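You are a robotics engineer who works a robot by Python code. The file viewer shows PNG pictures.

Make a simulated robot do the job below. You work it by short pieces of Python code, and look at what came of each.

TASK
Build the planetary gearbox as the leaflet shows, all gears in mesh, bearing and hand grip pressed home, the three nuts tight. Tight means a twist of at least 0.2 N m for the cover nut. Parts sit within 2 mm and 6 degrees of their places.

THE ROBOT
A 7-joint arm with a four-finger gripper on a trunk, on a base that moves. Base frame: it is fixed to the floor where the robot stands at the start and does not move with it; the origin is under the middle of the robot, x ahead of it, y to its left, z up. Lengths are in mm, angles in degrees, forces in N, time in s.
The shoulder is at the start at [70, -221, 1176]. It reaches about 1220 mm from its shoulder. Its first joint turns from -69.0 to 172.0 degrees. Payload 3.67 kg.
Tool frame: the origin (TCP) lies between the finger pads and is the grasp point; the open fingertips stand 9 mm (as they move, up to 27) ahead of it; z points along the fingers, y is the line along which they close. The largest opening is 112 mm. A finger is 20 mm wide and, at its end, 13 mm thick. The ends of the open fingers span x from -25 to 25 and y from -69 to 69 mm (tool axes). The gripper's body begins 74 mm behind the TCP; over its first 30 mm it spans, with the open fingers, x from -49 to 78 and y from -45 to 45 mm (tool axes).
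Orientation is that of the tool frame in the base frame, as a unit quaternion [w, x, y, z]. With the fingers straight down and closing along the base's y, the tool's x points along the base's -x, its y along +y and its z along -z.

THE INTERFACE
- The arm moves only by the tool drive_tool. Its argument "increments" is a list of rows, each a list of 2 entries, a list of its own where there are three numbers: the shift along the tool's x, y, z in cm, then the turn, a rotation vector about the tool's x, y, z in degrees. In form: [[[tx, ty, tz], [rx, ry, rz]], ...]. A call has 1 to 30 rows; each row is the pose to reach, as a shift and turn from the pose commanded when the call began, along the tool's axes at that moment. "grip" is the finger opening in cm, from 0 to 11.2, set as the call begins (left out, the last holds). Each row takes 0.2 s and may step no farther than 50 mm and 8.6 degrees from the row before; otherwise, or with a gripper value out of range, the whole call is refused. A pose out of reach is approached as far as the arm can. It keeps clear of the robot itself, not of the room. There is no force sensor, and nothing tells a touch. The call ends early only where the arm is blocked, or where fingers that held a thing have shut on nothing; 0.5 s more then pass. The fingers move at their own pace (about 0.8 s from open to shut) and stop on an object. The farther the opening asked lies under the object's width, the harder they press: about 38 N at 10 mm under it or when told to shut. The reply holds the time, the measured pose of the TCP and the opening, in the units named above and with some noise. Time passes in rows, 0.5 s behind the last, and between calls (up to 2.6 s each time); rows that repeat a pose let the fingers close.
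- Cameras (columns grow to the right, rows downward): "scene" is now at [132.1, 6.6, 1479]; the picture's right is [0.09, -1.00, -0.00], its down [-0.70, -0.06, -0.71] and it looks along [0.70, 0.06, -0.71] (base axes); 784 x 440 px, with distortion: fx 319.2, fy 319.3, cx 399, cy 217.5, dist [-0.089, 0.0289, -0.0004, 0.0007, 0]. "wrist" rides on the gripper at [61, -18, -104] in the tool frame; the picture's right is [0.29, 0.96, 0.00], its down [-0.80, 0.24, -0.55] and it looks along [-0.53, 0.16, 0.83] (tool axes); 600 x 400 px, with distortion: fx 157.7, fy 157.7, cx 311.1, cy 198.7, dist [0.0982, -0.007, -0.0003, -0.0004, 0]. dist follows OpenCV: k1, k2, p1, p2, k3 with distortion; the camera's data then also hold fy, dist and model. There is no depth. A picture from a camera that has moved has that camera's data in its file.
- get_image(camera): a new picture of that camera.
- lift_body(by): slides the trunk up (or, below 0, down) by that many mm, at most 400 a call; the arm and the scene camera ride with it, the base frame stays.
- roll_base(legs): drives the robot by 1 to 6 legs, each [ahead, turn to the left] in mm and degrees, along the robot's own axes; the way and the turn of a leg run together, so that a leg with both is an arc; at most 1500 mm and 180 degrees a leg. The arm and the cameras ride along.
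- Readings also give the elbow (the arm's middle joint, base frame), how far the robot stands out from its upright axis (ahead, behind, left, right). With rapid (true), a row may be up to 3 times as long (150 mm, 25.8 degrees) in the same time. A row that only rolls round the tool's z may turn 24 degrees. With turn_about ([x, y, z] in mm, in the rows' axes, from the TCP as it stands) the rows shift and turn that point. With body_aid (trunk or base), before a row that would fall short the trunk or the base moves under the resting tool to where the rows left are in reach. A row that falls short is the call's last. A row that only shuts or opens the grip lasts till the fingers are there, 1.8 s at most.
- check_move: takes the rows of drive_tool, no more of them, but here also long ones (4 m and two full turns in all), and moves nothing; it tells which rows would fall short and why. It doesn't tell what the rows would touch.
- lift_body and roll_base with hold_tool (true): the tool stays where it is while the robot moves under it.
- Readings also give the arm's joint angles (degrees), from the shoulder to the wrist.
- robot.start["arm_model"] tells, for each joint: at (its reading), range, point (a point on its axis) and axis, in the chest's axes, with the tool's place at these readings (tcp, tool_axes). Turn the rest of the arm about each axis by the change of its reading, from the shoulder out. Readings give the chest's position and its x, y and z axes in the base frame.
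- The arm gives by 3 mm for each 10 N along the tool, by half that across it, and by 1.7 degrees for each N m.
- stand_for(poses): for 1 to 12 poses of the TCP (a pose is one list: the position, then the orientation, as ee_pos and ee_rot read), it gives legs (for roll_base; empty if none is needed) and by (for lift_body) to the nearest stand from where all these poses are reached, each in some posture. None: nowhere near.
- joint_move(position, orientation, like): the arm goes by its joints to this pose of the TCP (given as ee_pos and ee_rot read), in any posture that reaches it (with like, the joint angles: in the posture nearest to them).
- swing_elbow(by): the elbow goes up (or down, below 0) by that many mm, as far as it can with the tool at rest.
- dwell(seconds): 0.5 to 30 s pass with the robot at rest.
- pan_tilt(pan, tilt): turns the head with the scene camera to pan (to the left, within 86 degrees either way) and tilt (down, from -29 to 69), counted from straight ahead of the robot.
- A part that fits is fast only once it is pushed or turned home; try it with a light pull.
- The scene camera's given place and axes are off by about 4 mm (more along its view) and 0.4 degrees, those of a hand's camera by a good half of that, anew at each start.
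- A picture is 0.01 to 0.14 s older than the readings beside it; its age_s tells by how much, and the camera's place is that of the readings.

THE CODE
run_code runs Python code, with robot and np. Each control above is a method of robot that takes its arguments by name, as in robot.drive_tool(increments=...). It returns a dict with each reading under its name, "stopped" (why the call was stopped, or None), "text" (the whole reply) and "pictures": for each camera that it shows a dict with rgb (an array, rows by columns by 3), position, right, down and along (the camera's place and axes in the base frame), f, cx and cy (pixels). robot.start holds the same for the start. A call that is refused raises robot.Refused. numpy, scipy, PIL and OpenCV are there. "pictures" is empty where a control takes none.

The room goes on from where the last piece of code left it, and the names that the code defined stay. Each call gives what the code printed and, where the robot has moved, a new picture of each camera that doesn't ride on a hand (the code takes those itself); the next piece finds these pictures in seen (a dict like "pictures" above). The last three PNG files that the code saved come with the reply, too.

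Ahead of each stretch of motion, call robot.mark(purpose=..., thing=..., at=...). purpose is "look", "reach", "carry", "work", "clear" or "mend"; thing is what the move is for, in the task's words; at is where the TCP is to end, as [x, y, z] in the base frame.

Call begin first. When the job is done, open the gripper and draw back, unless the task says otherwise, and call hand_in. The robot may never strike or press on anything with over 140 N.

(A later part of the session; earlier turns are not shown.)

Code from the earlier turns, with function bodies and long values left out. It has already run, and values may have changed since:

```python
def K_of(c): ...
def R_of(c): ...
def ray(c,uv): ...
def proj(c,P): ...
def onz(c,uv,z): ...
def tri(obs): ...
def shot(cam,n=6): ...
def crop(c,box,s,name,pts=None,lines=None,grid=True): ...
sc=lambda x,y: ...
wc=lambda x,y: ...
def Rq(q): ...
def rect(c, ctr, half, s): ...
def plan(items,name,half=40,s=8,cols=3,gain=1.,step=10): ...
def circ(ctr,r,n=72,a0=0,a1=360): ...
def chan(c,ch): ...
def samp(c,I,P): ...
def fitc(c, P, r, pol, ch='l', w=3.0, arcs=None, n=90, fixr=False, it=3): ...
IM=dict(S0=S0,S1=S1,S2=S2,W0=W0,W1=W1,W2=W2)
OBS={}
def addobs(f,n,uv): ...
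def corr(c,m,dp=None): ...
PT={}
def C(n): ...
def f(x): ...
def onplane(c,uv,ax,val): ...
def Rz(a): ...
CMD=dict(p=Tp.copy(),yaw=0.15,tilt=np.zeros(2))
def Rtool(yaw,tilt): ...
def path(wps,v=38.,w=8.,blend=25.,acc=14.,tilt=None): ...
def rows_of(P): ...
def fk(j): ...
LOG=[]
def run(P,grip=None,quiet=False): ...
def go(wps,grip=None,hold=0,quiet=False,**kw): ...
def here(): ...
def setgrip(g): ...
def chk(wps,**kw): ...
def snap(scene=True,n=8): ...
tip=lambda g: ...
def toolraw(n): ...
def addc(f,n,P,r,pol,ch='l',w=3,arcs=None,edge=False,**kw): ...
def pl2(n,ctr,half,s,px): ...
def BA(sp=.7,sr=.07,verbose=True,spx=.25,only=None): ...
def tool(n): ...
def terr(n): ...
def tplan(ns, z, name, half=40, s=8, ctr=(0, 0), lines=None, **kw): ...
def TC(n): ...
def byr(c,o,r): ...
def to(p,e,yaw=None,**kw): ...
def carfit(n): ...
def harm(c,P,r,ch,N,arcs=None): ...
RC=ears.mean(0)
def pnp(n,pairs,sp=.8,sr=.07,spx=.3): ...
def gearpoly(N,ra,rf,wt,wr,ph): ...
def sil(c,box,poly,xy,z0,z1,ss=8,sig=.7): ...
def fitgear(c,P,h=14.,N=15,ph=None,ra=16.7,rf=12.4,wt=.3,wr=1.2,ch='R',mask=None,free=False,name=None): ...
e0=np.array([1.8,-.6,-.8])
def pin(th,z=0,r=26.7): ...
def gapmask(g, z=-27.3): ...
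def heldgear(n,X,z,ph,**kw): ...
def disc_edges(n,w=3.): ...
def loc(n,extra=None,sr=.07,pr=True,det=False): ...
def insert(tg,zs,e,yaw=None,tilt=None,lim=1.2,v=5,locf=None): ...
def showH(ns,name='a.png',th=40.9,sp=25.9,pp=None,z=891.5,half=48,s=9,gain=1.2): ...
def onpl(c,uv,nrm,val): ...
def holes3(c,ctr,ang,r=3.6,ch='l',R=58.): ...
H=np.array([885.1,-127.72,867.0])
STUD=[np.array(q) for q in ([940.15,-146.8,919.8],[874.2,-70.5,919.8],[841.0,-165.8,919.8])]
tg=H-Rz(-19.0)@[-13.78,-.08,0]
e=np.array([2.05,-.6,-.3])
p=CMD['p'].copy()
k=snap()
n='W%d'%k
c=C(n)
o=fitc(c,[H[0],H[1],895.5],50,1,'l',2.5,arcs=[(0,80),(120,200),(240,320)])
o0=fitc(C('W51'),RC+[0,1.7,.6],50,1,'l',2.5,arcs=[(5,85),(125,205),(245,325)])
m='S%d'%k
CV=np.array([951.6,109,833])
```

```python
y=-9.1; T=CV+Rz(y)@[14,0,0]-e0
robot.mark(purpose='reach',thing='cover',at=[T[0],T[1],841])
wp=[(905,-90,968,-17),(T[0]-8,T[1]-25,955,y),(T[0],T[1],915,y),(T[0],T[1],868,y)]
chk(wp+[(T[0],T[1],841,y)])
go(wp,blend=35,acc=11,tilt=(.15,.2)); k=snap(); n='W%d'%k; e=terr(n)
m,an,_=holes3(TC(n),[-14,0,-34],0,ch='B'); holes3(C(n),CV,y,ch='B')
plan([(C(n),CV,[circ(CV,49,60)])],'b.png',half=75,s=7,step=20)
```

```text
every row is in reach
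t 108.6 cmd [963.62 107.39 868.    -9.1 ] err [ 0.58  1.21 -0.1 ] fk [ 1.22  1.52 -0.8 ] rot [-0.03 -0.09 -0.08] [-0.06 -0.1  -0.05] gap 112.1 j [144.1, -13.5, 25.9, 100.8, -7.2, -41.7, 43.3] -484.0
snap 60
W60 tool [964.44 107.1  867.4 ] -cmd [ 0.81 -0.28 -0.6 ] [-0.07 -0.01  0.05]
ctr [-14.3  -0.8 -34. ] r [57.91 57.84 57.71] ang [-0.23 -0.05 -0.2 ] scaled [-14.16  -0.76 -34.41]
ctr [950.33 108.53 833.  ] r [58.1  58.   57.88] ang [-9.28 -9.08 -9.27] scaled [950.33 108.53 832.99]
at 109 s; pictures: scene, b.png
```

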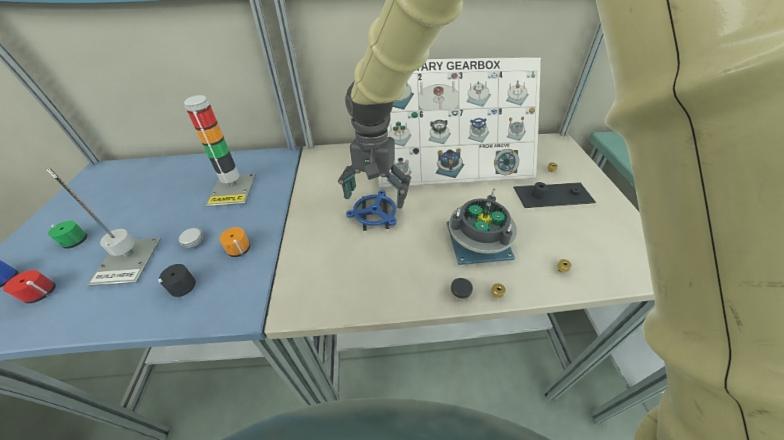

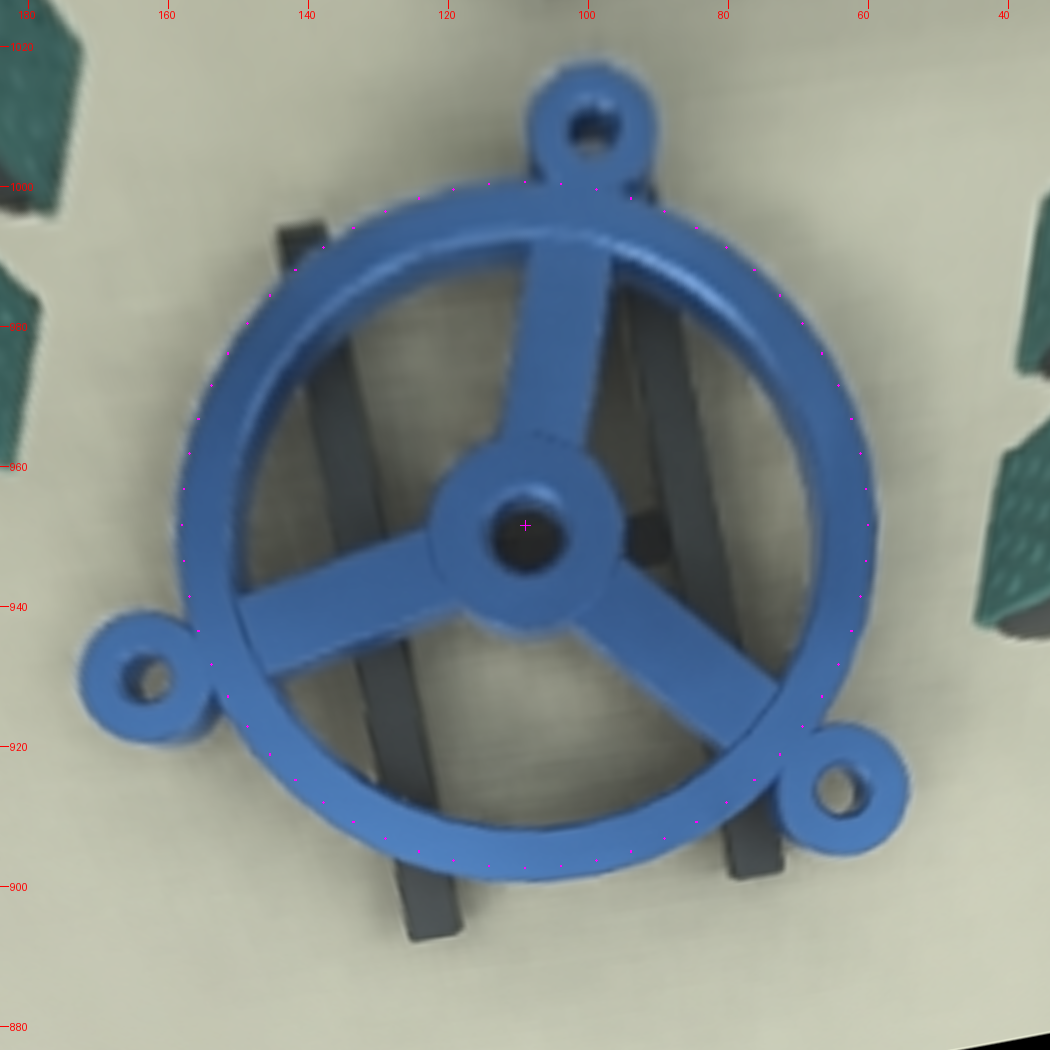

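```python
go([np.r_[CMD['p']+Rz(y)@np.array([m[0]+14,m[1],-27.3]),y+an]],v=12,acc=7)
setgrip(88); k=snap(False); nb='W%d'%k; terr(nb); holes3(TC(nb),[-14,0,-7.5],0,ch='B')
def covfit(c,P,ang):
    arcs=[(ang+t+20,ang+t+100) for t in (0,120,240)]
    o=fitc(c,P,50,-1,'blue',2.5,arcs=[(ang+15,ang+70),(ang+140,ang+220),(ang+290,ang+345)]); 
    Q=np.array([fitc(c,np.array(P)+Rz(ang+t)@[58,0,0],9.3,-1,'blue',2.5,arcs=[(ang+t-100,ang+t+100)])['P'] for t in (0,120,240)]); mm=Q.mean(0); d=Q-mm
    an=(np.degrees(np.arctan2(d[:,1],d[:,0]))-[0,120,240]-ang+180)%360-180+ang
    print('rim',o['P'],round(o['r'],2),round(o['rms'],2),byr(c,o,50.05),'ears',mm,np.linalg.norm(d,axis=1),an)
covfit(TC(nb),[-14,0,-7.5],0)
y=-19.1; T=H+Rz(y)@[14,0,0]-e0; p=CMD['p'].copy()
robot.mark(purpose='carry',thing='cover',at=[T[0],T[1],912])
go([(p[0],p[1],930),(940,20,975,-13),(T[0],T[1],980,y),(T[0],T[1],955,y)],blend=35,acc=10,tilt=(.05,.15)); k=snap(); n='W%d'%k; e=loc(n)
covfit(TC(n),[-14,0,-7.5],0)
plan([(C(n),[H[0],H[1],927.5],[circ(q,2.3,12) for q in STUD]+[circ([H[0],H[1],927.5],4.8,20)])],'b.png',half=80,s=6,step=20)
crop(IM['S%d'%k],(430,140,550,260),8,'c.png')
```

```text
t 109.7 cmd [963.34 106.66 840.7   -9.26] err [0.06 1.44 0.1 ] fk [ 1.19  2.32 -0.14] rot [-0.02  0.02  0.09] [-0.04 -0.13  0.2 ] gap 112.1 j [142.2, -14.4, 25.2, 101.1, -7.3, -39.3, 43.3] -484.0
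t 110.5 cmd [963.34 106.66 840.7   -9.26] err [0.06 1.24 0.1 ] fk [ 1.19  2.32 -0.14] rot [-0.02  0.02  0.09] [-0.04 -0.13  0.2 ] gap 99.3 j [142.2, -14.4, 25.2, 101.1, -7.3, -39.3, 43.3] -484.0
snap 61
W61 tool [963.79 107.01 839.73] -cmd [ 0.45  0.34 -0.97] [0.1  0.08 0.11]
ctr [-14.     0.12  -7.5 ] r [58.71 58.39 58.34] ang [-0.23  0.01 -0.38] scaled [-14.36  -0.01  -6.63]
rim [-13.62   0.25  -7.5 ] 50.41 0.05 [-13.93   0.13  -6.75] ears [-13.65   0.21  -7.5 ] [58.63 58.46 58.34] [-0.25 -0.02 -0.28]
t 113.4 cmd [ 896.53 -131.7   955.    -19.1 ] err [-0.53 -0.3  -0.1 ] fk [ 0.08  0.88 -0.28] rot [ 0.06 -0.17  0.23] [ 0.08 -0.1   0.3 ] gap 99.3 j [159.7, 3.6, 13.2, 119.8, -11.6, -41.7, 38.9] -484.0
snap 62
edges 61 res 0.11 dp [ 1.3  -1.13  1.02] [-0.02 -0.04 -0.01] sd [0.24 0.27 0.25]
W62 tool [ 897.43 -132.71  955.09] -cmd [ 0.9  -1.01  0.09] [ 0.01 -0.06  0.44]
rim [-13.69   0.21  -7.5 ] 50.26 0.08 [-13.87   0.14  -7.06] ears [-13.65   0.17  -7.5 ] [58.63 58.49 58.41] [-0.21 -0.04 -0.25]
at 113 s; pictures: scene, b.png, c.png
```

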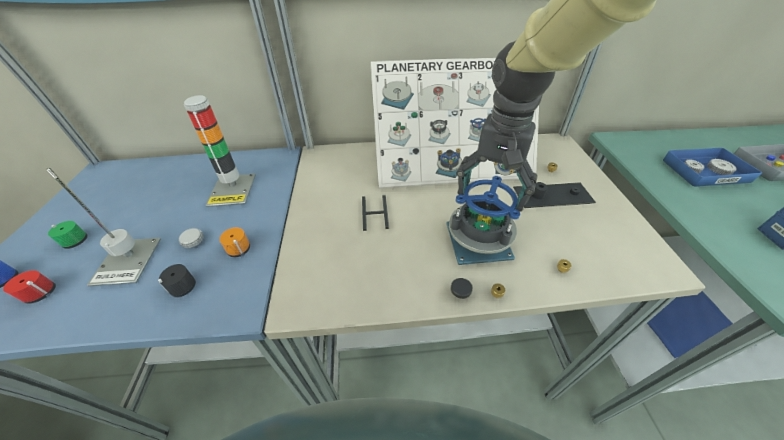

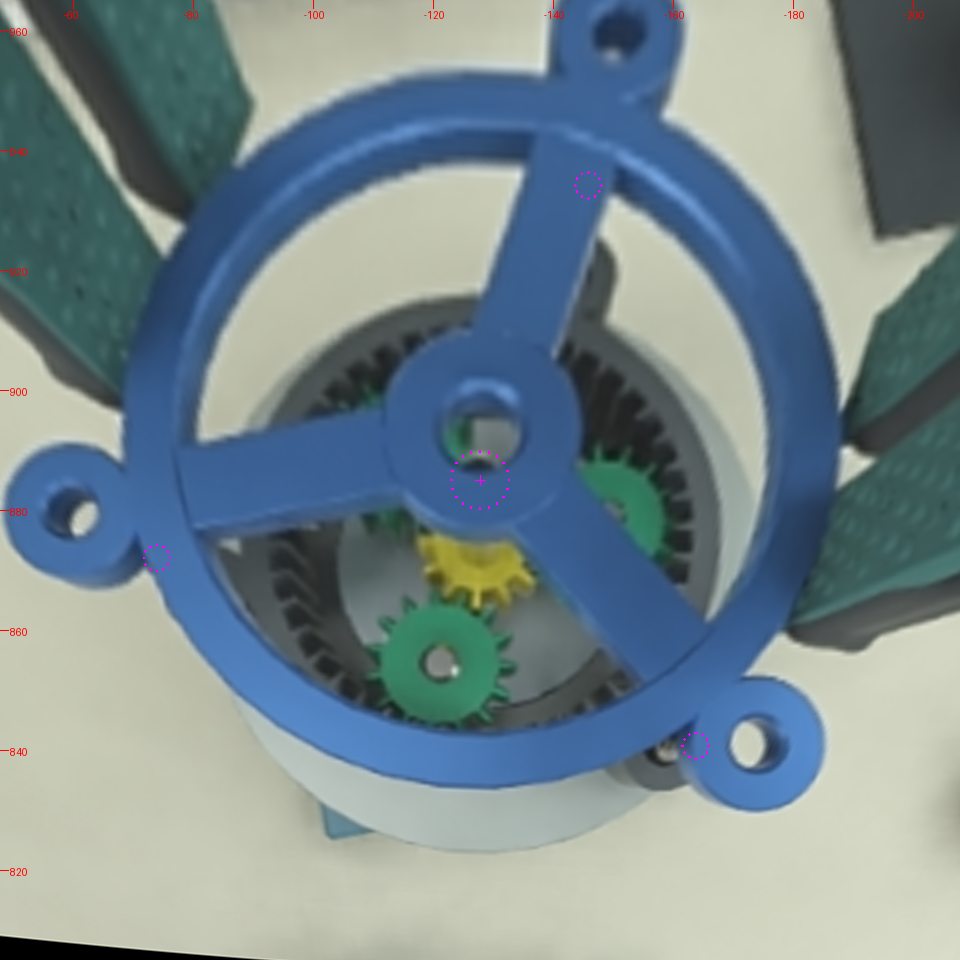

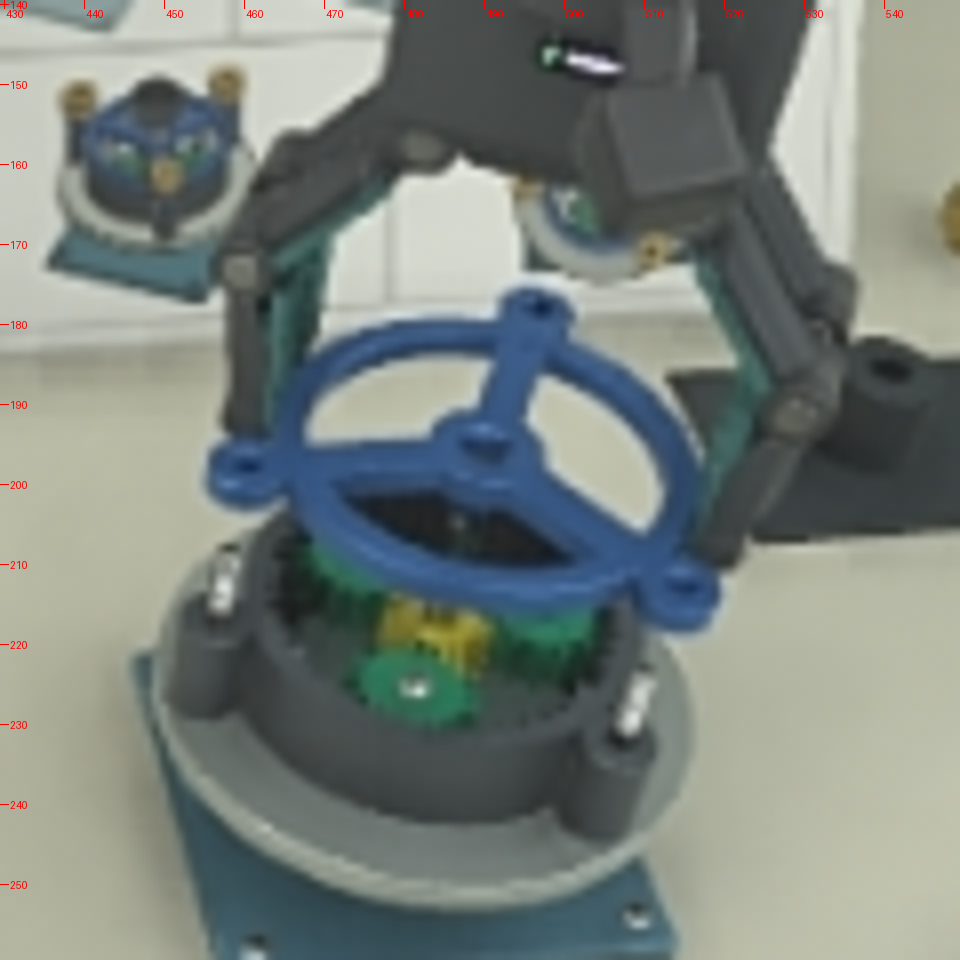

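```python
tg=H-Rz(-19.0)@[-13.9,.12,0]
to([tg[0]-.3,tg[1],944],e+[.4,0,-.4],yaw=-19.3,v=8,acc=6); k=snap(False); n='W%d'%k; e=loc(n)
to([tg[0]-.2,tg[1],936],e,v=4,acc=4); k=snap(False); n='W%d'%k; e1=loc(n); covfit(TC(n),[-14,0,-7.5],0)
plan([(C(n),[H[0],H[1],927.5],[circ(q,2.3,12) for q in STUD]+[circ([H[0],H[1],927.5],4.8,20)])],'b.png',half=80,s=6,step=20); print(tg)
```

```text
t 114.3 cmd [ 896.6  -131.35  944.31  -19.3 ] err [0.2  0.05 0.49] fk [ 0.41  1.04 -0.65] rot [ 0.08 -0.06  0.07] [ 0.08 -0.1   0.02] gap 99.3 j [158.8, 3.2, 13.0, 120.1, -11.5, -40.4, 39.3] -484.0
snap 63
edges 50 res 0.05 dp [ 0.25 -0.83  0.33] [-0.01 -0.01 -0.  ] sd [0.23 0.26 0.25]
W63 tool [ 898.21 -131.77  944.3 ] -cmd [ 1.61 -0.43 -0.01] [ 0.   -0.15  0.06]
t 115.2 cmd [ 896.39 -131.93  936.01  -19.3 ] err [ 0.41 -0.47 -0.21] fk [ 0.53  0.86 -0.24] rot [ 0.2  -0.08  0.07] [ 0.05 -0.16  0.02] gap 99.3 j [158.2, 3.0, 12.8, 120.4, -11.6, -39.4, 39.3] -484.0
snap 64
edges 45 res 0.07 dp [ 0.97 -0.25  0.39] [-0.   -0.02 -0.  ] sd [0.24 0.26 0.72]
W64 tool [ 898.1  -132.31  934.95] -cmd [ 1.7  -0.38 -1.05] [-0.05 -0.13  0.12]
rim [-13.68   0.21  -7.5 ] 50.27 0.08 [-13.87   0.15  -7.04] ears [-13.68   0.15  -7.5 ] [58.57 58.49 58.43] [-0.19 -0.07 -0.2 ]
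[ 898.2  -132.36  867.  ]
at 115 s; pictures: scene, b.png
```

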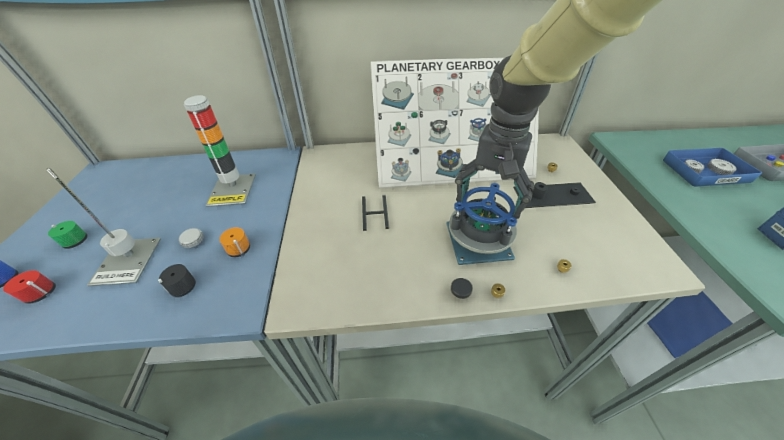

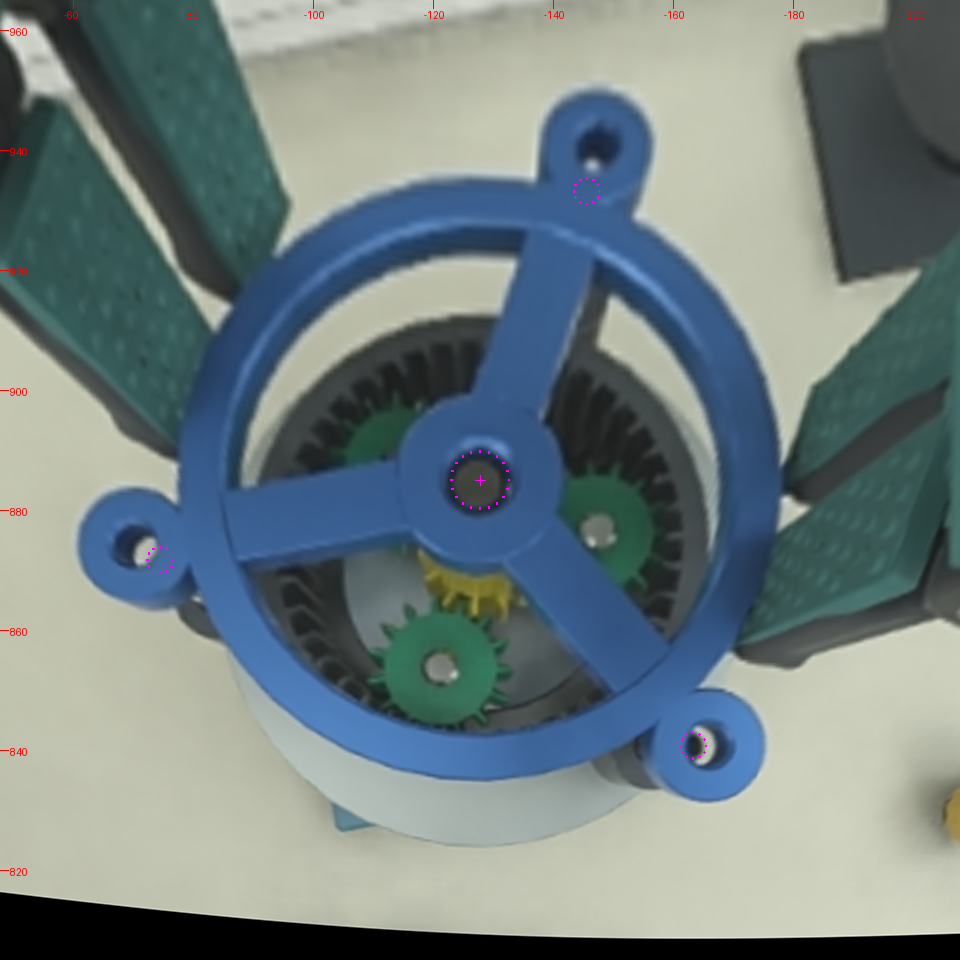

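```python
e=np.array([1.7,-.4,-.5])
for z in (927,910):
    to([tg[0],tg[1],z],e,yaw=-19.15,v=5,acc=4); k=snap(); n='W%d'%k; e1=loc(n); covfit(TC(n),[-14,0,-7.5],0)
    if e1[2]>1.3: break
plan([(C(n),[H[0],H[1],903.5],[circ(q,2.3,12) for q in STUD]+[circ([H[0],H[1],927.5],4.8,20),circ([H[0],H[1],903.5],50,60)])],'b.png',half=80,s=6,step=20)
crop(IM['S%d'%k],(430,160,550,260),8,'c.png')
```

```text
t 116.2 cmd [ 896.5  -131.96  927.5   -19.15] err [ 0.8   0.06 -1.  ] fk [ 1.62  1.52 -0.25] rot [ 0.19 -0.08 -0.08] [ 0.14 -0.19 -0.14] gap 99.3 j [157.4, 2.8, 12.7, 120.5, -11.6, -38.4, 39.3] -484.0
snap 65
edges 49 res 0.07 dp [-0.58 -0.78  0.52] [-0.01  0.01 -0.  ] sd [0.23 0.24 0.5 ]
W65 tool [ 898.7  -132.46  926.94] -cmd [ 2.19 -0.5  -0.56] [ 0.04 -0.11 -0.1 ]
rim [-13.68   0.21  -7.5 ] 50.27 0.06 [-13.87   0.14  -7.03] ears [-13.68   0.14  -7.5 ] [58.6  58.53 58.45] [-0.2  -0.07 -0.2 ]
t 117.4 cmd [ 896.5  -131.96  910.5   -19.15] err [0.7  1.26 2.6 ] fk [0.86 1.78 1.47] rot [ 0.21  0.04 -0.08] [ 0.11 -0.02 -0.04] gap 99.3 j [156.1, 2.4, 12.5, 120.9, -11.7, -36.8, 39.3] -484.0
snap 66
edges 49 res 0.09 dp [ 0.24  0.06 -0.1 ] [ 0. -0.  0.] sd [0.22 0.24 0.52]
W66 tool [ 898.51 -132.13  912.03] -cmd [ 2.01 -0.17  1.53] [-0.03  0.06  0.01]
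rim [-13.69   0.19  -7.5 ] 50.26 0.05 [-13.88   0.13  -7.06] ears [-13.52   0.15  -7.5 ] [58.84 58.54 58.47] [-0.17  0.09 -0.29]
at 117 s; pictures: scene, b.png, c.png
```

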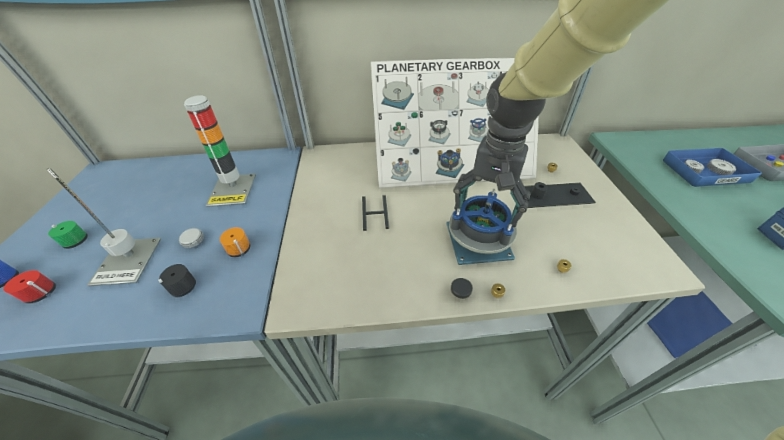

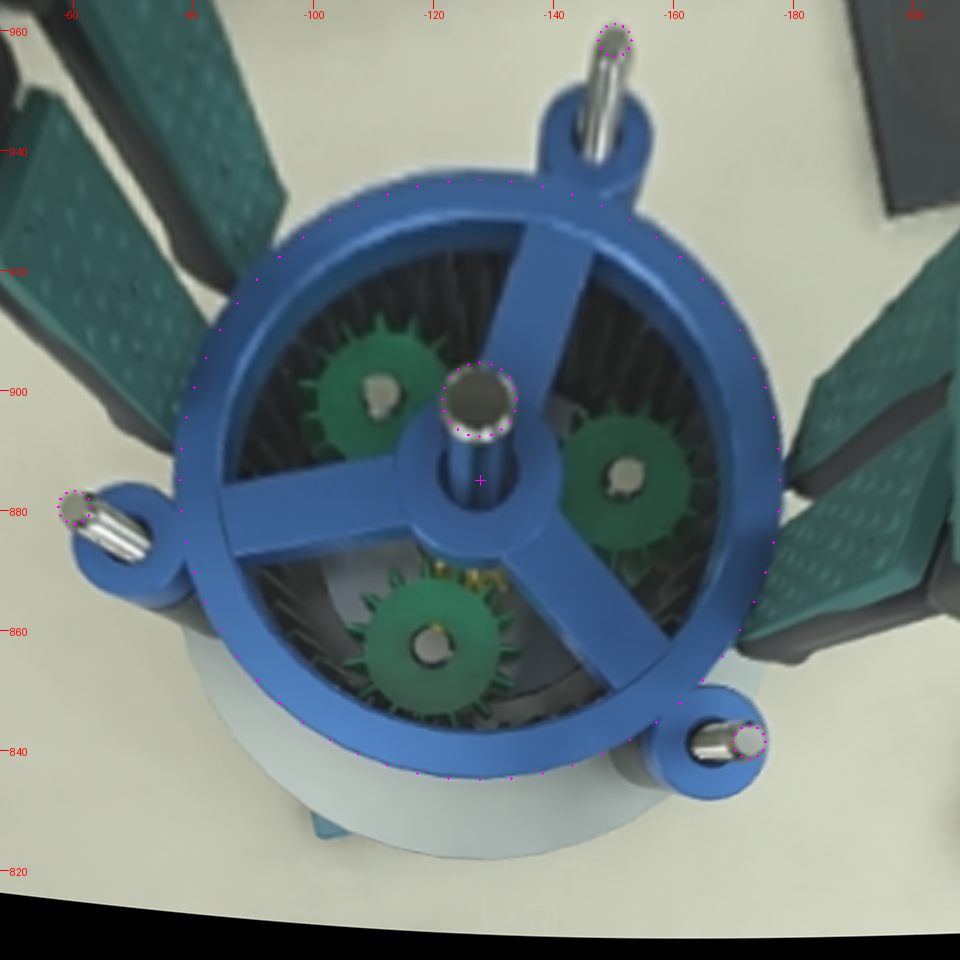

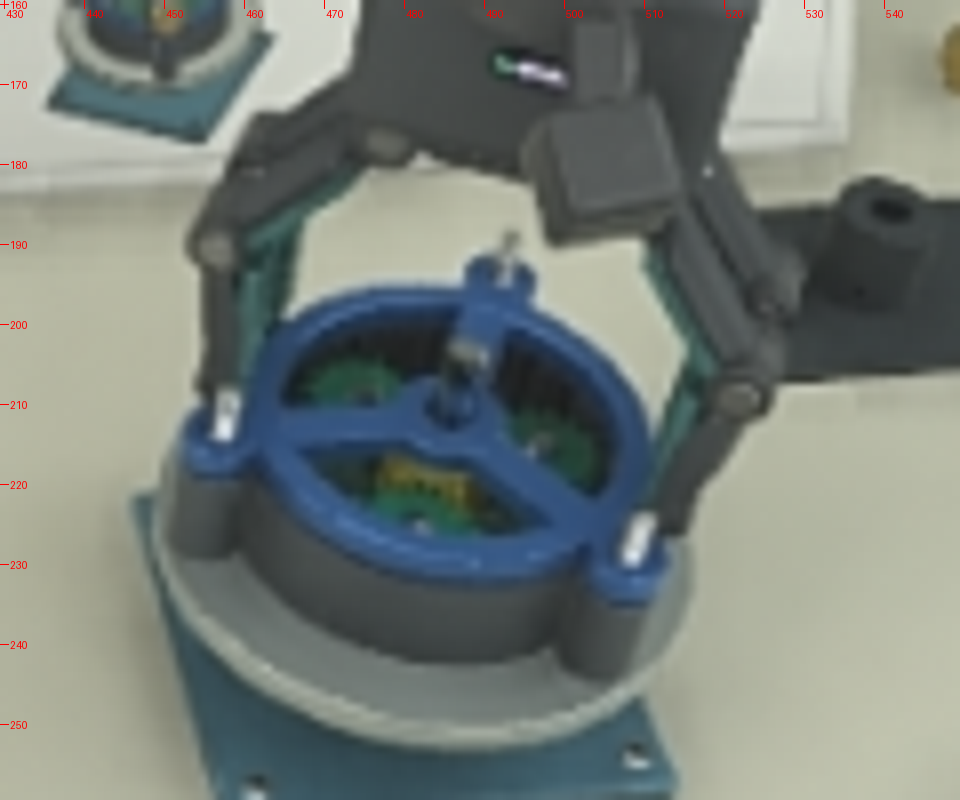

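```python
robot.mark(purpose='clear',thing='cover',at=[tg[0],tg[1],965])
setgrip(108); p=CMD['p'].copy()
go([(p[0],p[1],968)],v=25,acc=10); k=snap(); ncov='W%d'%k; loc(ncov); covfit(C(ncov),[H[0],H[1],905],-19.15)
N2=PT['n2'].copy(); y=75; T=N2-e0
robot.mark(purpose='reach',thing='first cover nut',at=[T[0],T[1],854])
wp=[(865,-205,975,20),(T[0],T[1],945,60),(T[0],T[1],875,y)]
go(wp,grip=46,blend=35,acc=12,w=8.4,tilt=(.1,.2)); k=snap(); n='W%d'%k; e=terr(n)
def nutfit(n,z,xy=(0,0)):
    c=TC(n); o=fitc(c,[xy[0],xy[1],z],3.8,1,'R',3); o2=fitc(c,o['P'],13,-1,'yel',2.5,arcs=[(-45,60)]); print(n,'hole',o['P'],round(o['r'],2),round(o['rms'],2),'far rim',np.median(np.linalg.norm(o2['E']-o['P'],axis=1)).round(2)); return o['P']
q=nutfit(n,-37.5)
tplan([n],-37.5,'b.png',half=25,s=12,step=5)
crop(IM['S4'],(550,250,580,280),25,'c.png',pts=proj(C('S4'),np.r_[circ(N2,13,24),circ(N2-[0,0,11],13,12,80,260),circ(N2-[0,0,19.5],7,12,80,260)]))
```

```text
t 118.0 cmd [ 896.5  -131.96  910.5   -19.15] err [-0.2   0.66 -0.7 ] fk [ 1.28  1.09 -0.53] rot [ 0.21  0.04 -0.08] [ 0.14 -0.   -0.13] gap 108.5 j [155.9, 2.4, 12.4, 120.9, -11.7, -36.6, 39.3] -484.0
t 119.5 cmd [ 896.5  -131.96  968.    -19.15] err [ 0.1  -0.44  0.7 ] fk [0.97 1.21 0.18] rot [ 0.21  0.04 -0.08] [ 0.13 -0.09 -0.19] gap 108.5 j [160.7, 3.8, 13.3, 119.2, -11.2, -43.3, 39.1] -484.0
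snap 67
edges 74 res 0.09 dp [ 1.7   0.84 -0.07] [ 0.02 -0.04  0.  ] sd [0.26 0.27 0.26]
W67 tool [ 898.22 -132.29  967.5 ] -cmd [ 1.72 -0.33 -0.5 ] [ 0.07  0.03 -0.1 ]
rim [ 885.02 -127.59  905.  ] 49.36 0.04 [ 885.67 -127.59  902.76] ears [ 885.31 -127.6   905.  ] [58.02 57.59 57.56] [-19.25 -18.97 -19.48]
t 122.9 cmd [ 818.77 -291.43  875.     75.  ] err [1.83 0.43 0.9 ] fk [ 1.17  0.88 -0.17] rot [0.1  0.1  0.05] [0.04 0.07 0.05] gap 46.4 j [158.7, 35.2, 9.8, 132.1, -56.4, -45.0, -31.3] -484.0
snap 68
W68 tool [ 820.07 -290.85  874.15] -cmd [ 1.3   0.58 -0.85] [0.4  0.04 0.13]
W68 hole [  1.69   0.89 -37.5 ] 3.9 0.05 far rim 12.06
at 123 s; pictures: scene, b.png, c.png
```

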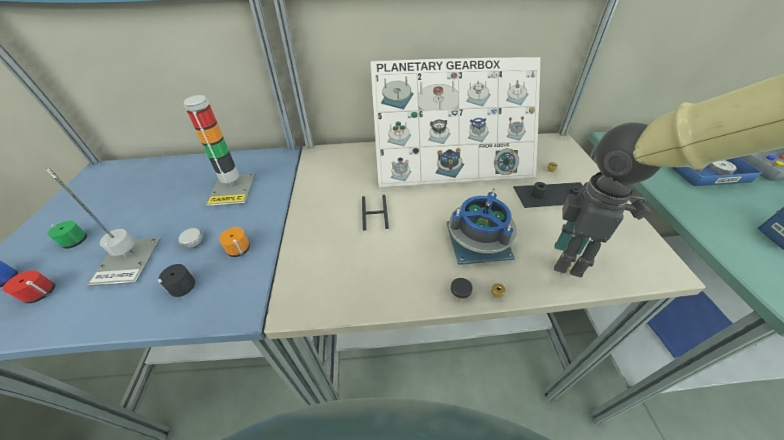

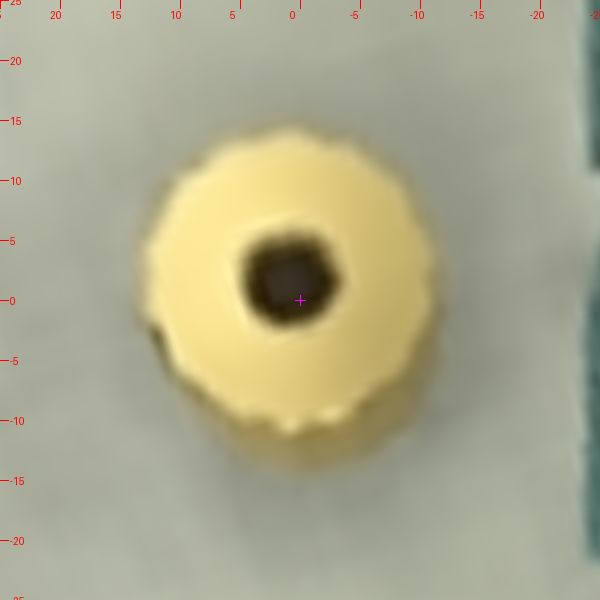

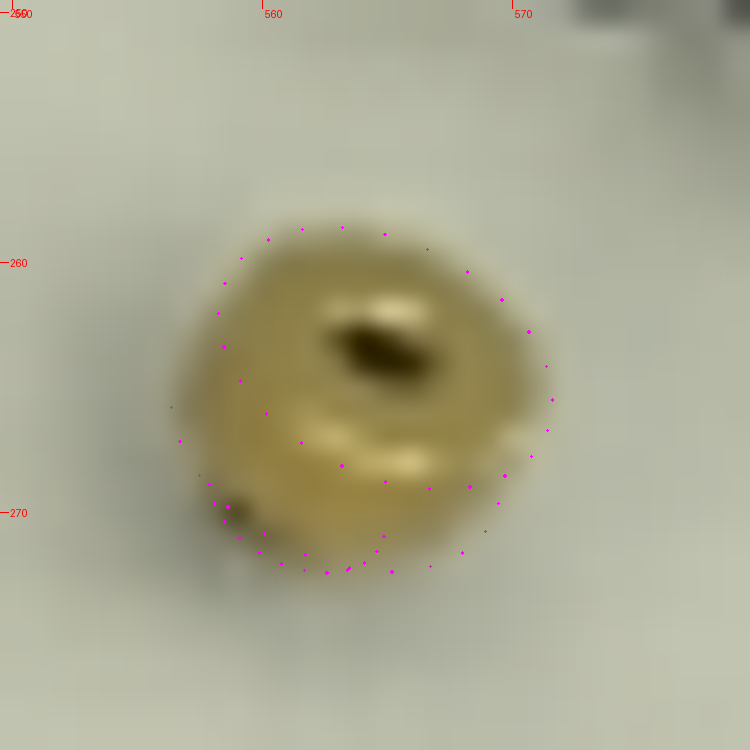

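```python
o=fitc(C(n),[819.6,-289,837],3.8,1,'R',3); print(tri([(C(n),o['uv'])]+[(C(m_),OBS['n2'][m_]) for m_ in ['S2','W1']]))
go([CMD['p']+Rz(y)@np.array([.9,.65,-19.3])],v=10,acc=7,grip=38,tilt=(-.1,.2)); k=snap(False); na='W%d'%k; nutfit(na,-16.5)
setgrip(12); k=snap(False); nb='W%d'%k; terr(nb); nutfit(nb,-16.5)
robot.mark(purpose='carry',thing='first cover nut',at=[841,-165.8,945])
T=STUD[2]-e0; p=CMD['p'].copy(); y=180
wp=[(p[0],p[1],880,78),(p[0]+2,p[1]+15,985,125),(T[0],T[1],992,168),(T[0],T[1],972,y)]
chk(wp,blend=30,acc=14,w=8.4)
go(wp,blend=30,acc=14,w=8.4,tilt=(.05,.2)); k=snap(); n='W%d'%k; e=loc(n); nutfit(n,-16.5)
tplan([na,nb,n],-16.5,'b.png',half=25,s=10,step=5)
crop(IM[n],(190,20,450,280),4,'a.png')
p,R=tool(n); crop(IM['S%d'%k],(470,160,560,250),11,'c.png',pts=proj(C('S%d'%k),[p-[0,0,z] for z in (16,27,38)]))
```

```text
(array([ 819.96, -290.96,  838.73]), [array([-0.32, -1.29]), array([-0.13, -0.39]), array([ 0.6 , -0.68])])
t 124.0 cmd [ 818.37 -290.39  855.7    75.  ] err [ 1.23  0.89 -0.6 ] fk [ 0.46  1.83 -0.49] rot [-0.2   0.   -0.11] [-0.24  0.05  0.06] gap 38.4 j [156.6, 33.7, 9.2, 132.6, -58.2, -42.2, -29.6] -484.0
snap 69
W69 hole [  0.09  -0.45 -16.5 ] 4.04 0.05 far rim 11.97
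t 124.8 cmd [ 818.37 -290.39  855.7    75.  ] err [0.13 0.89 0.  ] fk [1.29 1.39 0.55] rot [-0.2   0.   -0.11] [-0.18 -0.02 -0.01] gap 21.9 j [156.7, 33.8, 9.2, 132.5, -58.1, -42.3, -29.7] -484.0
snap 70
W70 tool [ 819.86 -289.62  855.58] -cmd [ 1.49  0.77 -0.12] [-0.03  0.08  0.07]
W70 hole [  0.19  -0.07 -16.5 ] 4.02 0.06 far rim 11.95
every row is in reach
t 128.4 cmd [ 839.2 -165.2  972.   180. ] err [-0.1  1.6 -2.2] fk [ 0.6   2.15 -0.43] rot [ 0.06  0.14 -0.23] [ 0.07  0.07 -0.08] gap 21.9 j [148.2, 40.4, 41.8, 127.0, -56.3, -65.8, -119.2] -484.0
snap 71
edges 54 res 0.09 dp [ 1.72 -1.31  0.5 ] [-0.03 -0.04 -0.  ] sd [0.29 0.27 0.25]
W71 tool [ 841.46 -165.36  971.34] -cmd [ 2.26 -0.16 -0.66] [ 0.19  0.38 -0.07]
W71 hole [  0.16  -0.04 -16.5 ] 4.13 0.06 far rim 11.84
at 128 s; pictures: scene, b.png, a.png, c.png
```

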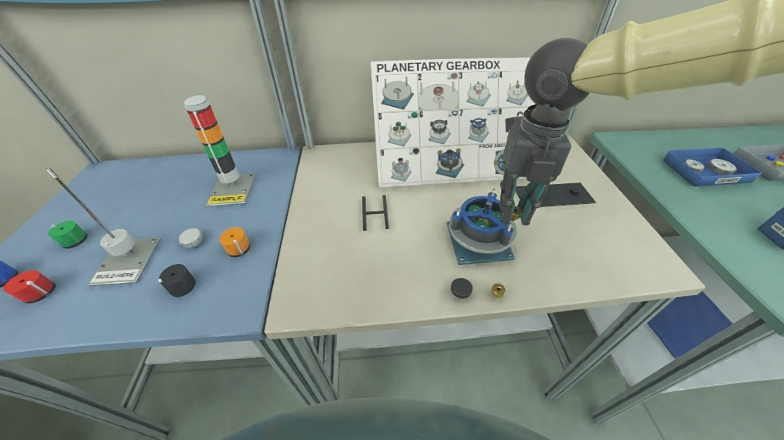

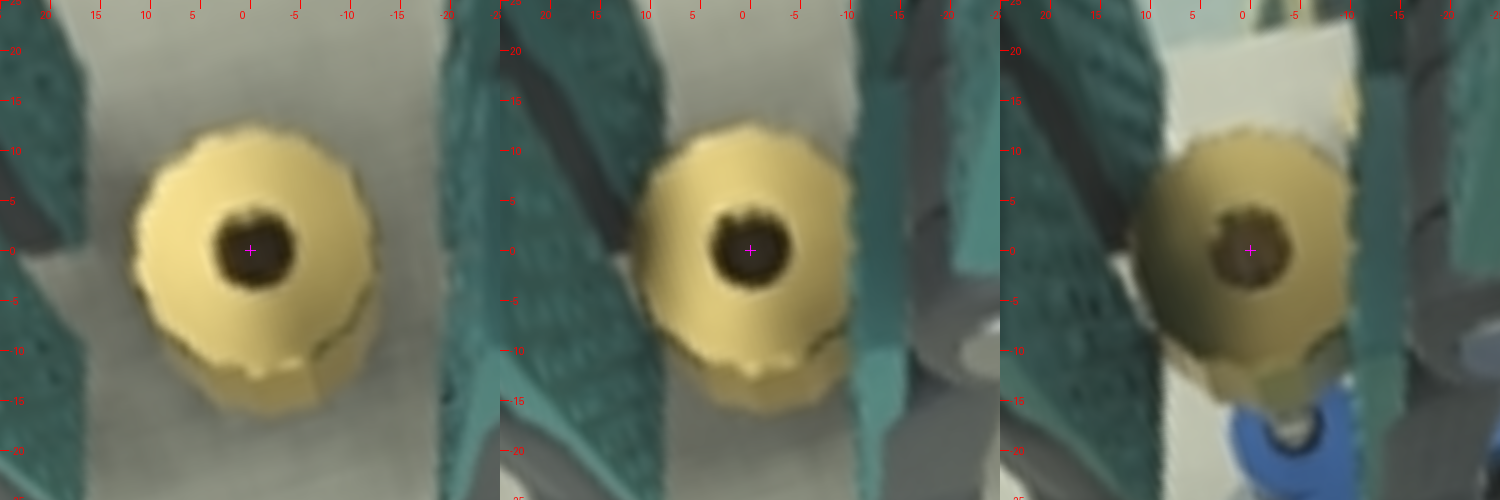

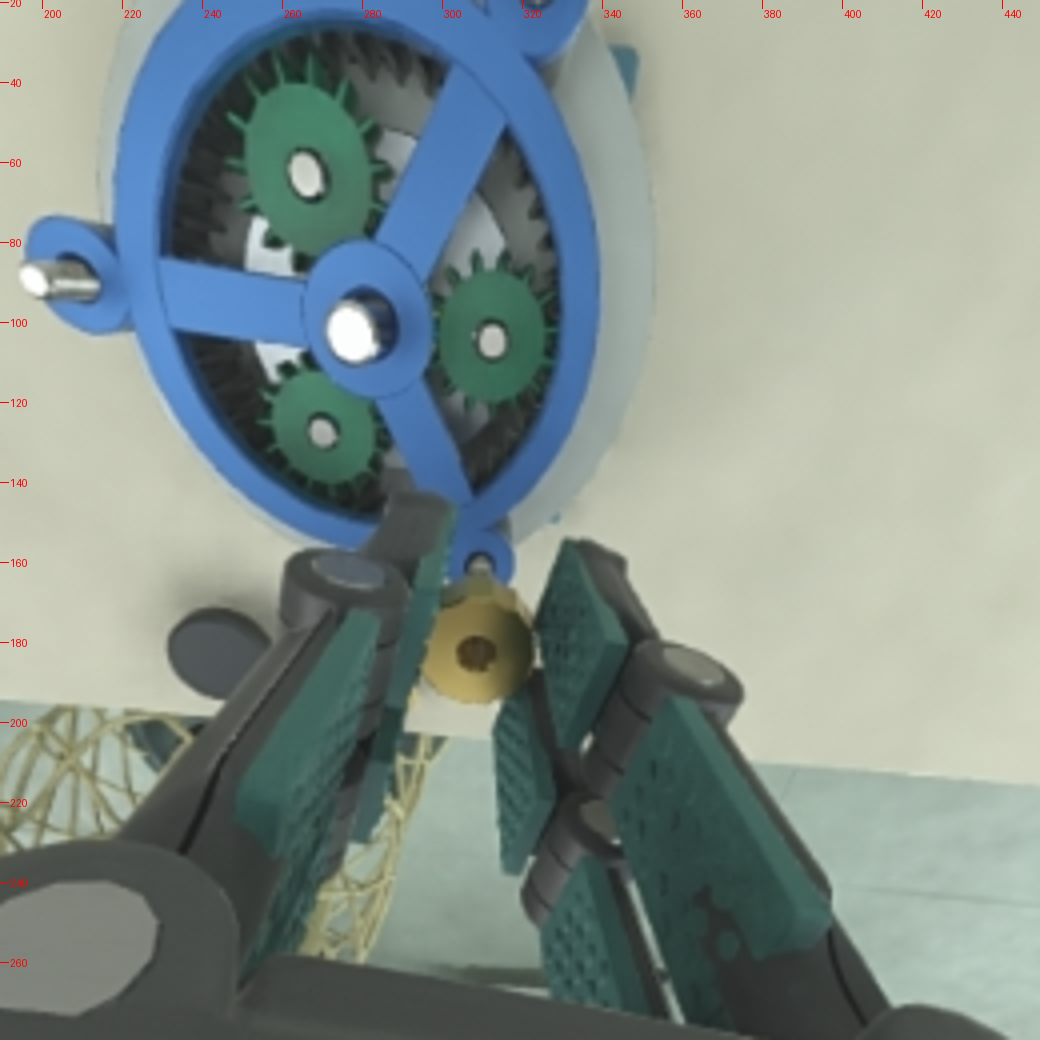

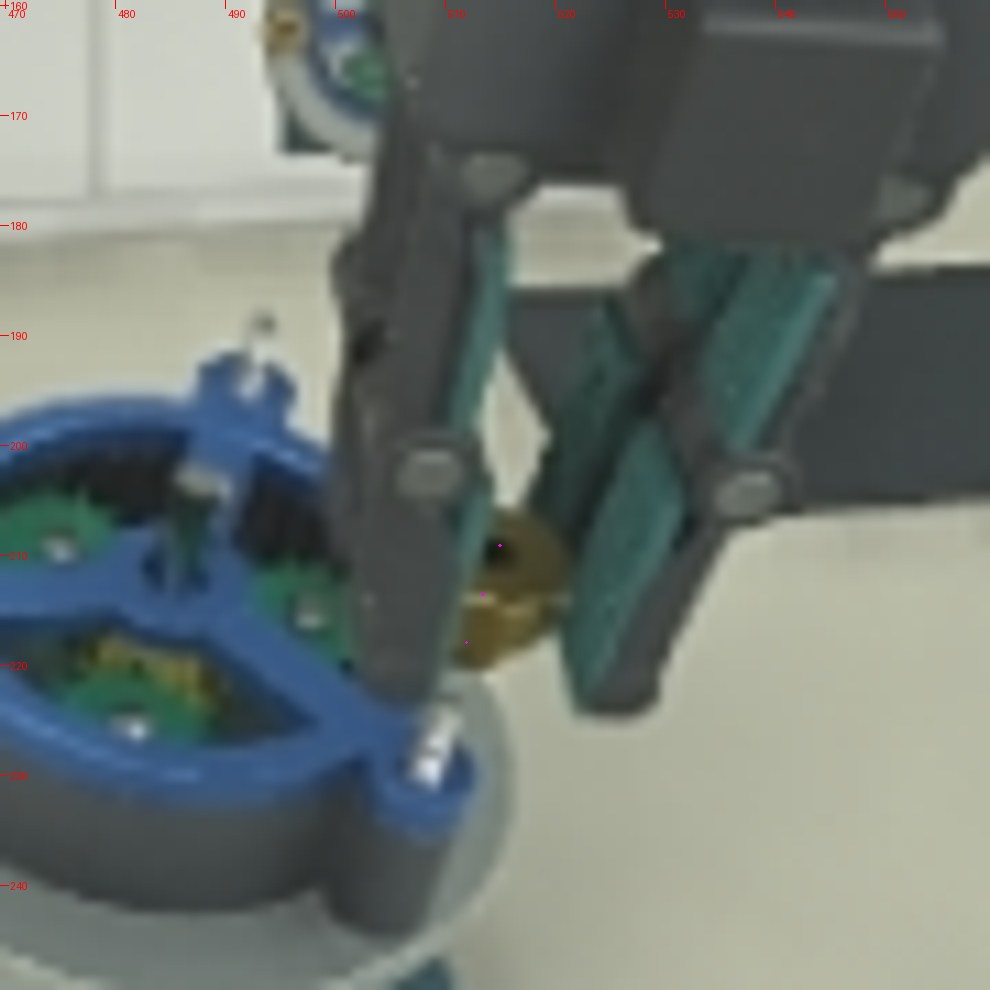

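```python
S=STUD[2]
to([S[0],S[1],960.5],e,yaw=215,tilt=(0,0),v=10,acc=10,w=8.4); k=snap(False); n='W%d'%k; e=loc(n)
to([S[0],S[1],953],e,v=4,acc=4); k=snap(False); n='W%d'%k; e1=loc(n); nutfit(n,-16.5)
```

```text
t 129.9 cmd [ 838.74 -165.64  961.16  215.  ] err [-0.74  0.74 -1.06] fk [ 0.01  1.76 -1.42] rot [ 0.14 -0.07  0.02] [ 0.07 -0.12  0.14] gap 21.9 j [143.3, 43.7, 46.8, 127.8, -60.9, -68.8, -150.8] -484.0
snap 72
edges 79 res 0.09 dp [ 1.9  -1.31  0.87] [-0.03 -0.04  0.  ] sd [0.26 0.27 0.15]
W72 tool [ 840.97 -166.3   960.  ] -cmd [ 2.23 -0.67 -1.16] [0.16 0.1  0.29]
t 130.8 cmd [ 838.77 -165.13  954.16  215.  ] err [ 1.13  1.03 -1.56] fk [ 1.41  2.03 -0.21] rot [ 0.14 -0.07 -0.09] [ 0.13 -0.27 -0.01] gap 21.9 j [142.9, 43.5, 46.5, 127.9, -61.5, -68.1, -150.4] -484.0
snap 73
edges 58 res 0.08 dp [ 2.17 -1.78  1.28] [-0.04 -0.05  0.  ] sd [0.26 0.27 0.19]
W73 tool [ 841.59 -165.27  953.22] -cmd [ 2.81 -0.14 -0.94] [0.13 0.08 0.07]
W73 hole [  0.22  -0.09 -16.5 ] 4.0 0.07 far rim 11.87
at 131 s; pictures: scene
```

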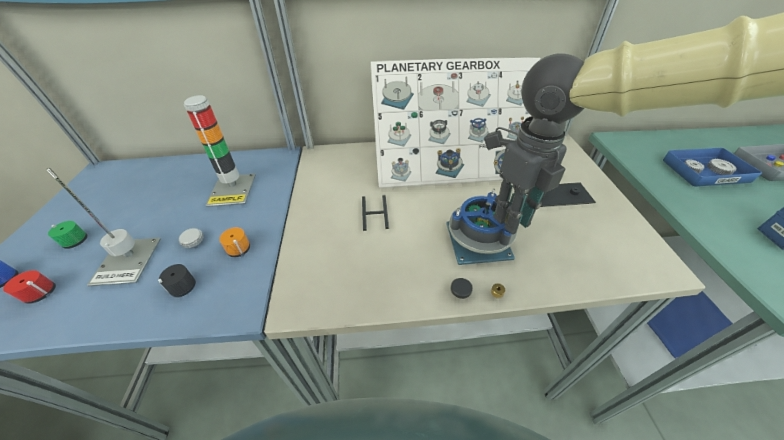

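```python
e=(e+2*e1)/3
to([S[0],S[1],945],e,v=4,acc=4); k=snap(); n='W%d'%k; e1=loc(n); nutfit(n,-16.5)
crop(IM['S%d'%k],(480,190,540,250),12,'c.png')
tplan(['W73',n],-16.5,'b.png',half=25,s=10,step=5)
```

```text
t 131.8 cmd [ 838.38 -165.49  946.01  215.  ] err [ 1.12  0.19 -1.41] fk [ 1.12  1.69 -0.96] rot [ 0.29 -0.15 -0.09] [ 0.21 -0.24  0.03] gap 21.9 j [142.4, 43.5, 46.0, 128.3, -62.3, -67.3, -150.1] -484.0
snap 74
edges 44 res 0.12 dp [ 2.03 -0.8   1.17] [-0.02 -0.04  0.  ] sd [0.26 0.29 0.31]
W74 tool [ 841.4  -165.47  945.  ] -cmd [ 3.02  0.01 -1.02] [ 0.2  -0.01  0.07]
W74 hole [  0.09  -0.06 -16.5 ] 3.99 0.06 far rim 11.72
at 132 s; pictures: scene, c.png, b.png
```

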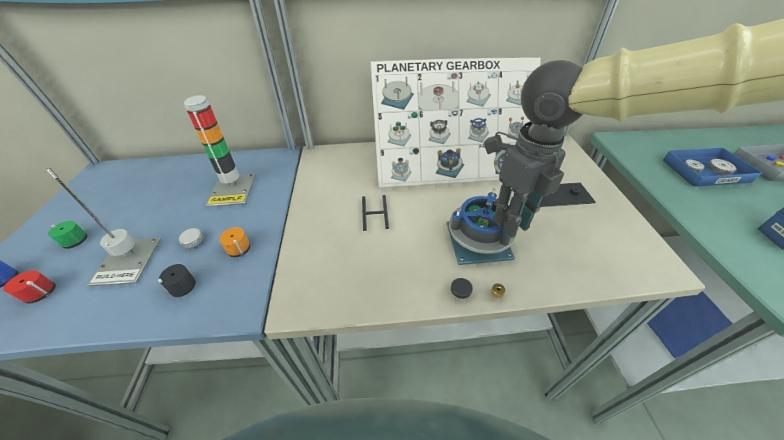

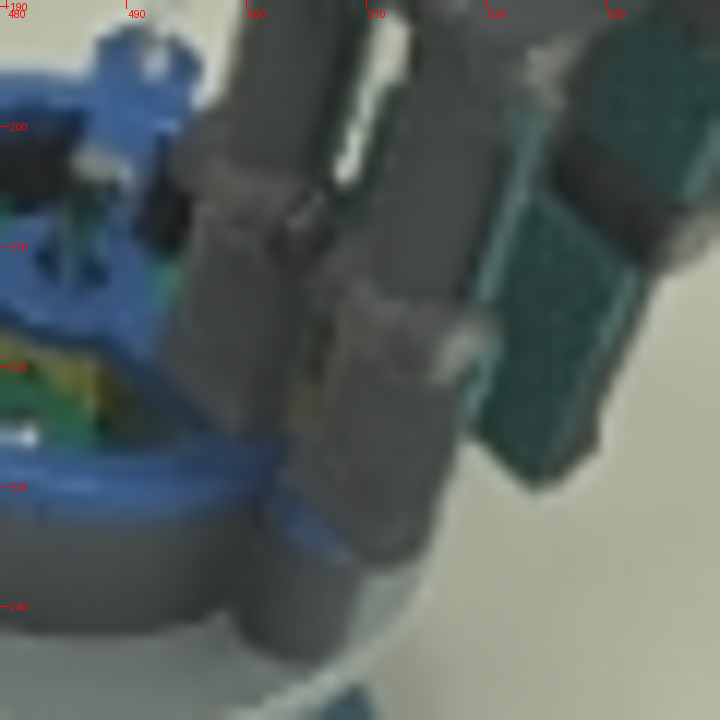

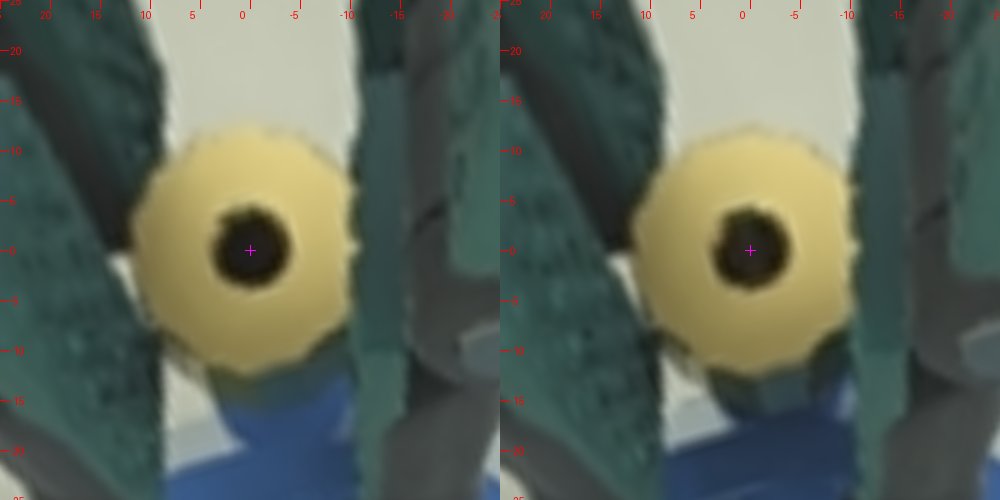

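```python
robot.mark(purpose='work',thing='first cover nut',at=[S[0],S[1],943])
e=e1.copy()
to([S[0],S[1],942],e,v=4,acc=6); k=snap(False); n='W%d'%k; e1=loc(n); nutfit(n,-16.5); n0=n
def turn(deg,dz=0,step=18.,grip=None):
    nrow=int(np.ceil(abs(deg)/step))+1; w=np.ones(nrow); w[0]=w[-1]=.5; s=np.cumsum(w)/w.sum(); P=np.repeat([here()],nrow,0); P[:,3]+=deg*s; P[:,2]+=dz*s
    return run(P,grip)
ns=[n0]
for d in (-110,-110):
    turn(d,-.3); k=snap(); n='W%d'%k; loc(n); nutfit(n,-16.5); ns.append(n)
    if LOG[-1]['stopped']: break
tplan(ns,-16.5,'b.png',half=20,s=12,step=5)
crop(IM['S%d'%k],(480,190,540,250),12,'c.png')
```

```text
t 132.1 cmd [ 837.98 -165.81  943.02  215.  ] err [1.52 0.51 1.58] fk [1.52 2.01 2.03] rot [ 0.29 -0.15 -0.09] [ 0.21 -0.24  0.03] gap 21.9 j [142.4, 43.5, 46.0, 128.3, -62.3, -67.3, -150.1] -484.0
snap 75
edges 45 res 0.10 dp [ 1.93 -0.92  1.19] [-0.02 -0.04  0.  ] sd [0.26 0.29 0.27]
W75 tool [ 841.31 -165.56  944.97] -cmd [3.32 0.25 1.95] [ 0.21 -0.07  0.06]
W75 hole [  0.06  -0.03 -16.5 ] 3.98 0.1 far rim 11.74
t 134.1 cmd [ 837.98 -165.81  942.72  105.  ] err [1.52 0.61 1.48] fk [2.19 1.68 1.6 ] rot [ 0.04 -0.32  0.11] [ 0.02 -0.36  0.01] gap 21.9 j [155.5, 29.2, 27.8, 128.3, -48.5, -51.6, -52.4] -484.0
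snap 76
edges 47 res 0.21 dp [-0.34 -2.08  0.39] [-0.03  0.01 -0.  ] sd [0.27 0.23 0.36]
W76 tool [ 840.66 -166.56  944.45] -cmd [ 2.68 -0.75  1.74] [ 0.3  -0.38  0.09]
W76 hole [  0.15  -0.02 -16.5 ] 4.04 0.1 far rim 11.79
t 136.0 cmd [ 837.98 -165.81  942.42   -5.  ] err [0.62 0.81 1.78] fk [2.18 1.45 2.47] rot [-0.01 -0.34  0.19] [ 0.08 -0.4   0.17] gap 21.9 j [164.1, 5.6, 10.5, 128.3, -13.5, -37.3, 24.4] -484.0
snap 77
edges 37 res 0.10 dp [ 0.62 -0.97 -0.04] [-0.02 -0.01 -0.01] sd [0.27 0.37 0.68]
W77 tool [ 840.47 -165.33  943.91] -cmd [2.49 0.48 1.49] [-0.05 -0.51  0.26]
W77 hole [ -0.37  -0.11 -16.5 ] 3.66 0.14 far rim 12.48
at 136 s; pictures: scene, b.png, c.png
```

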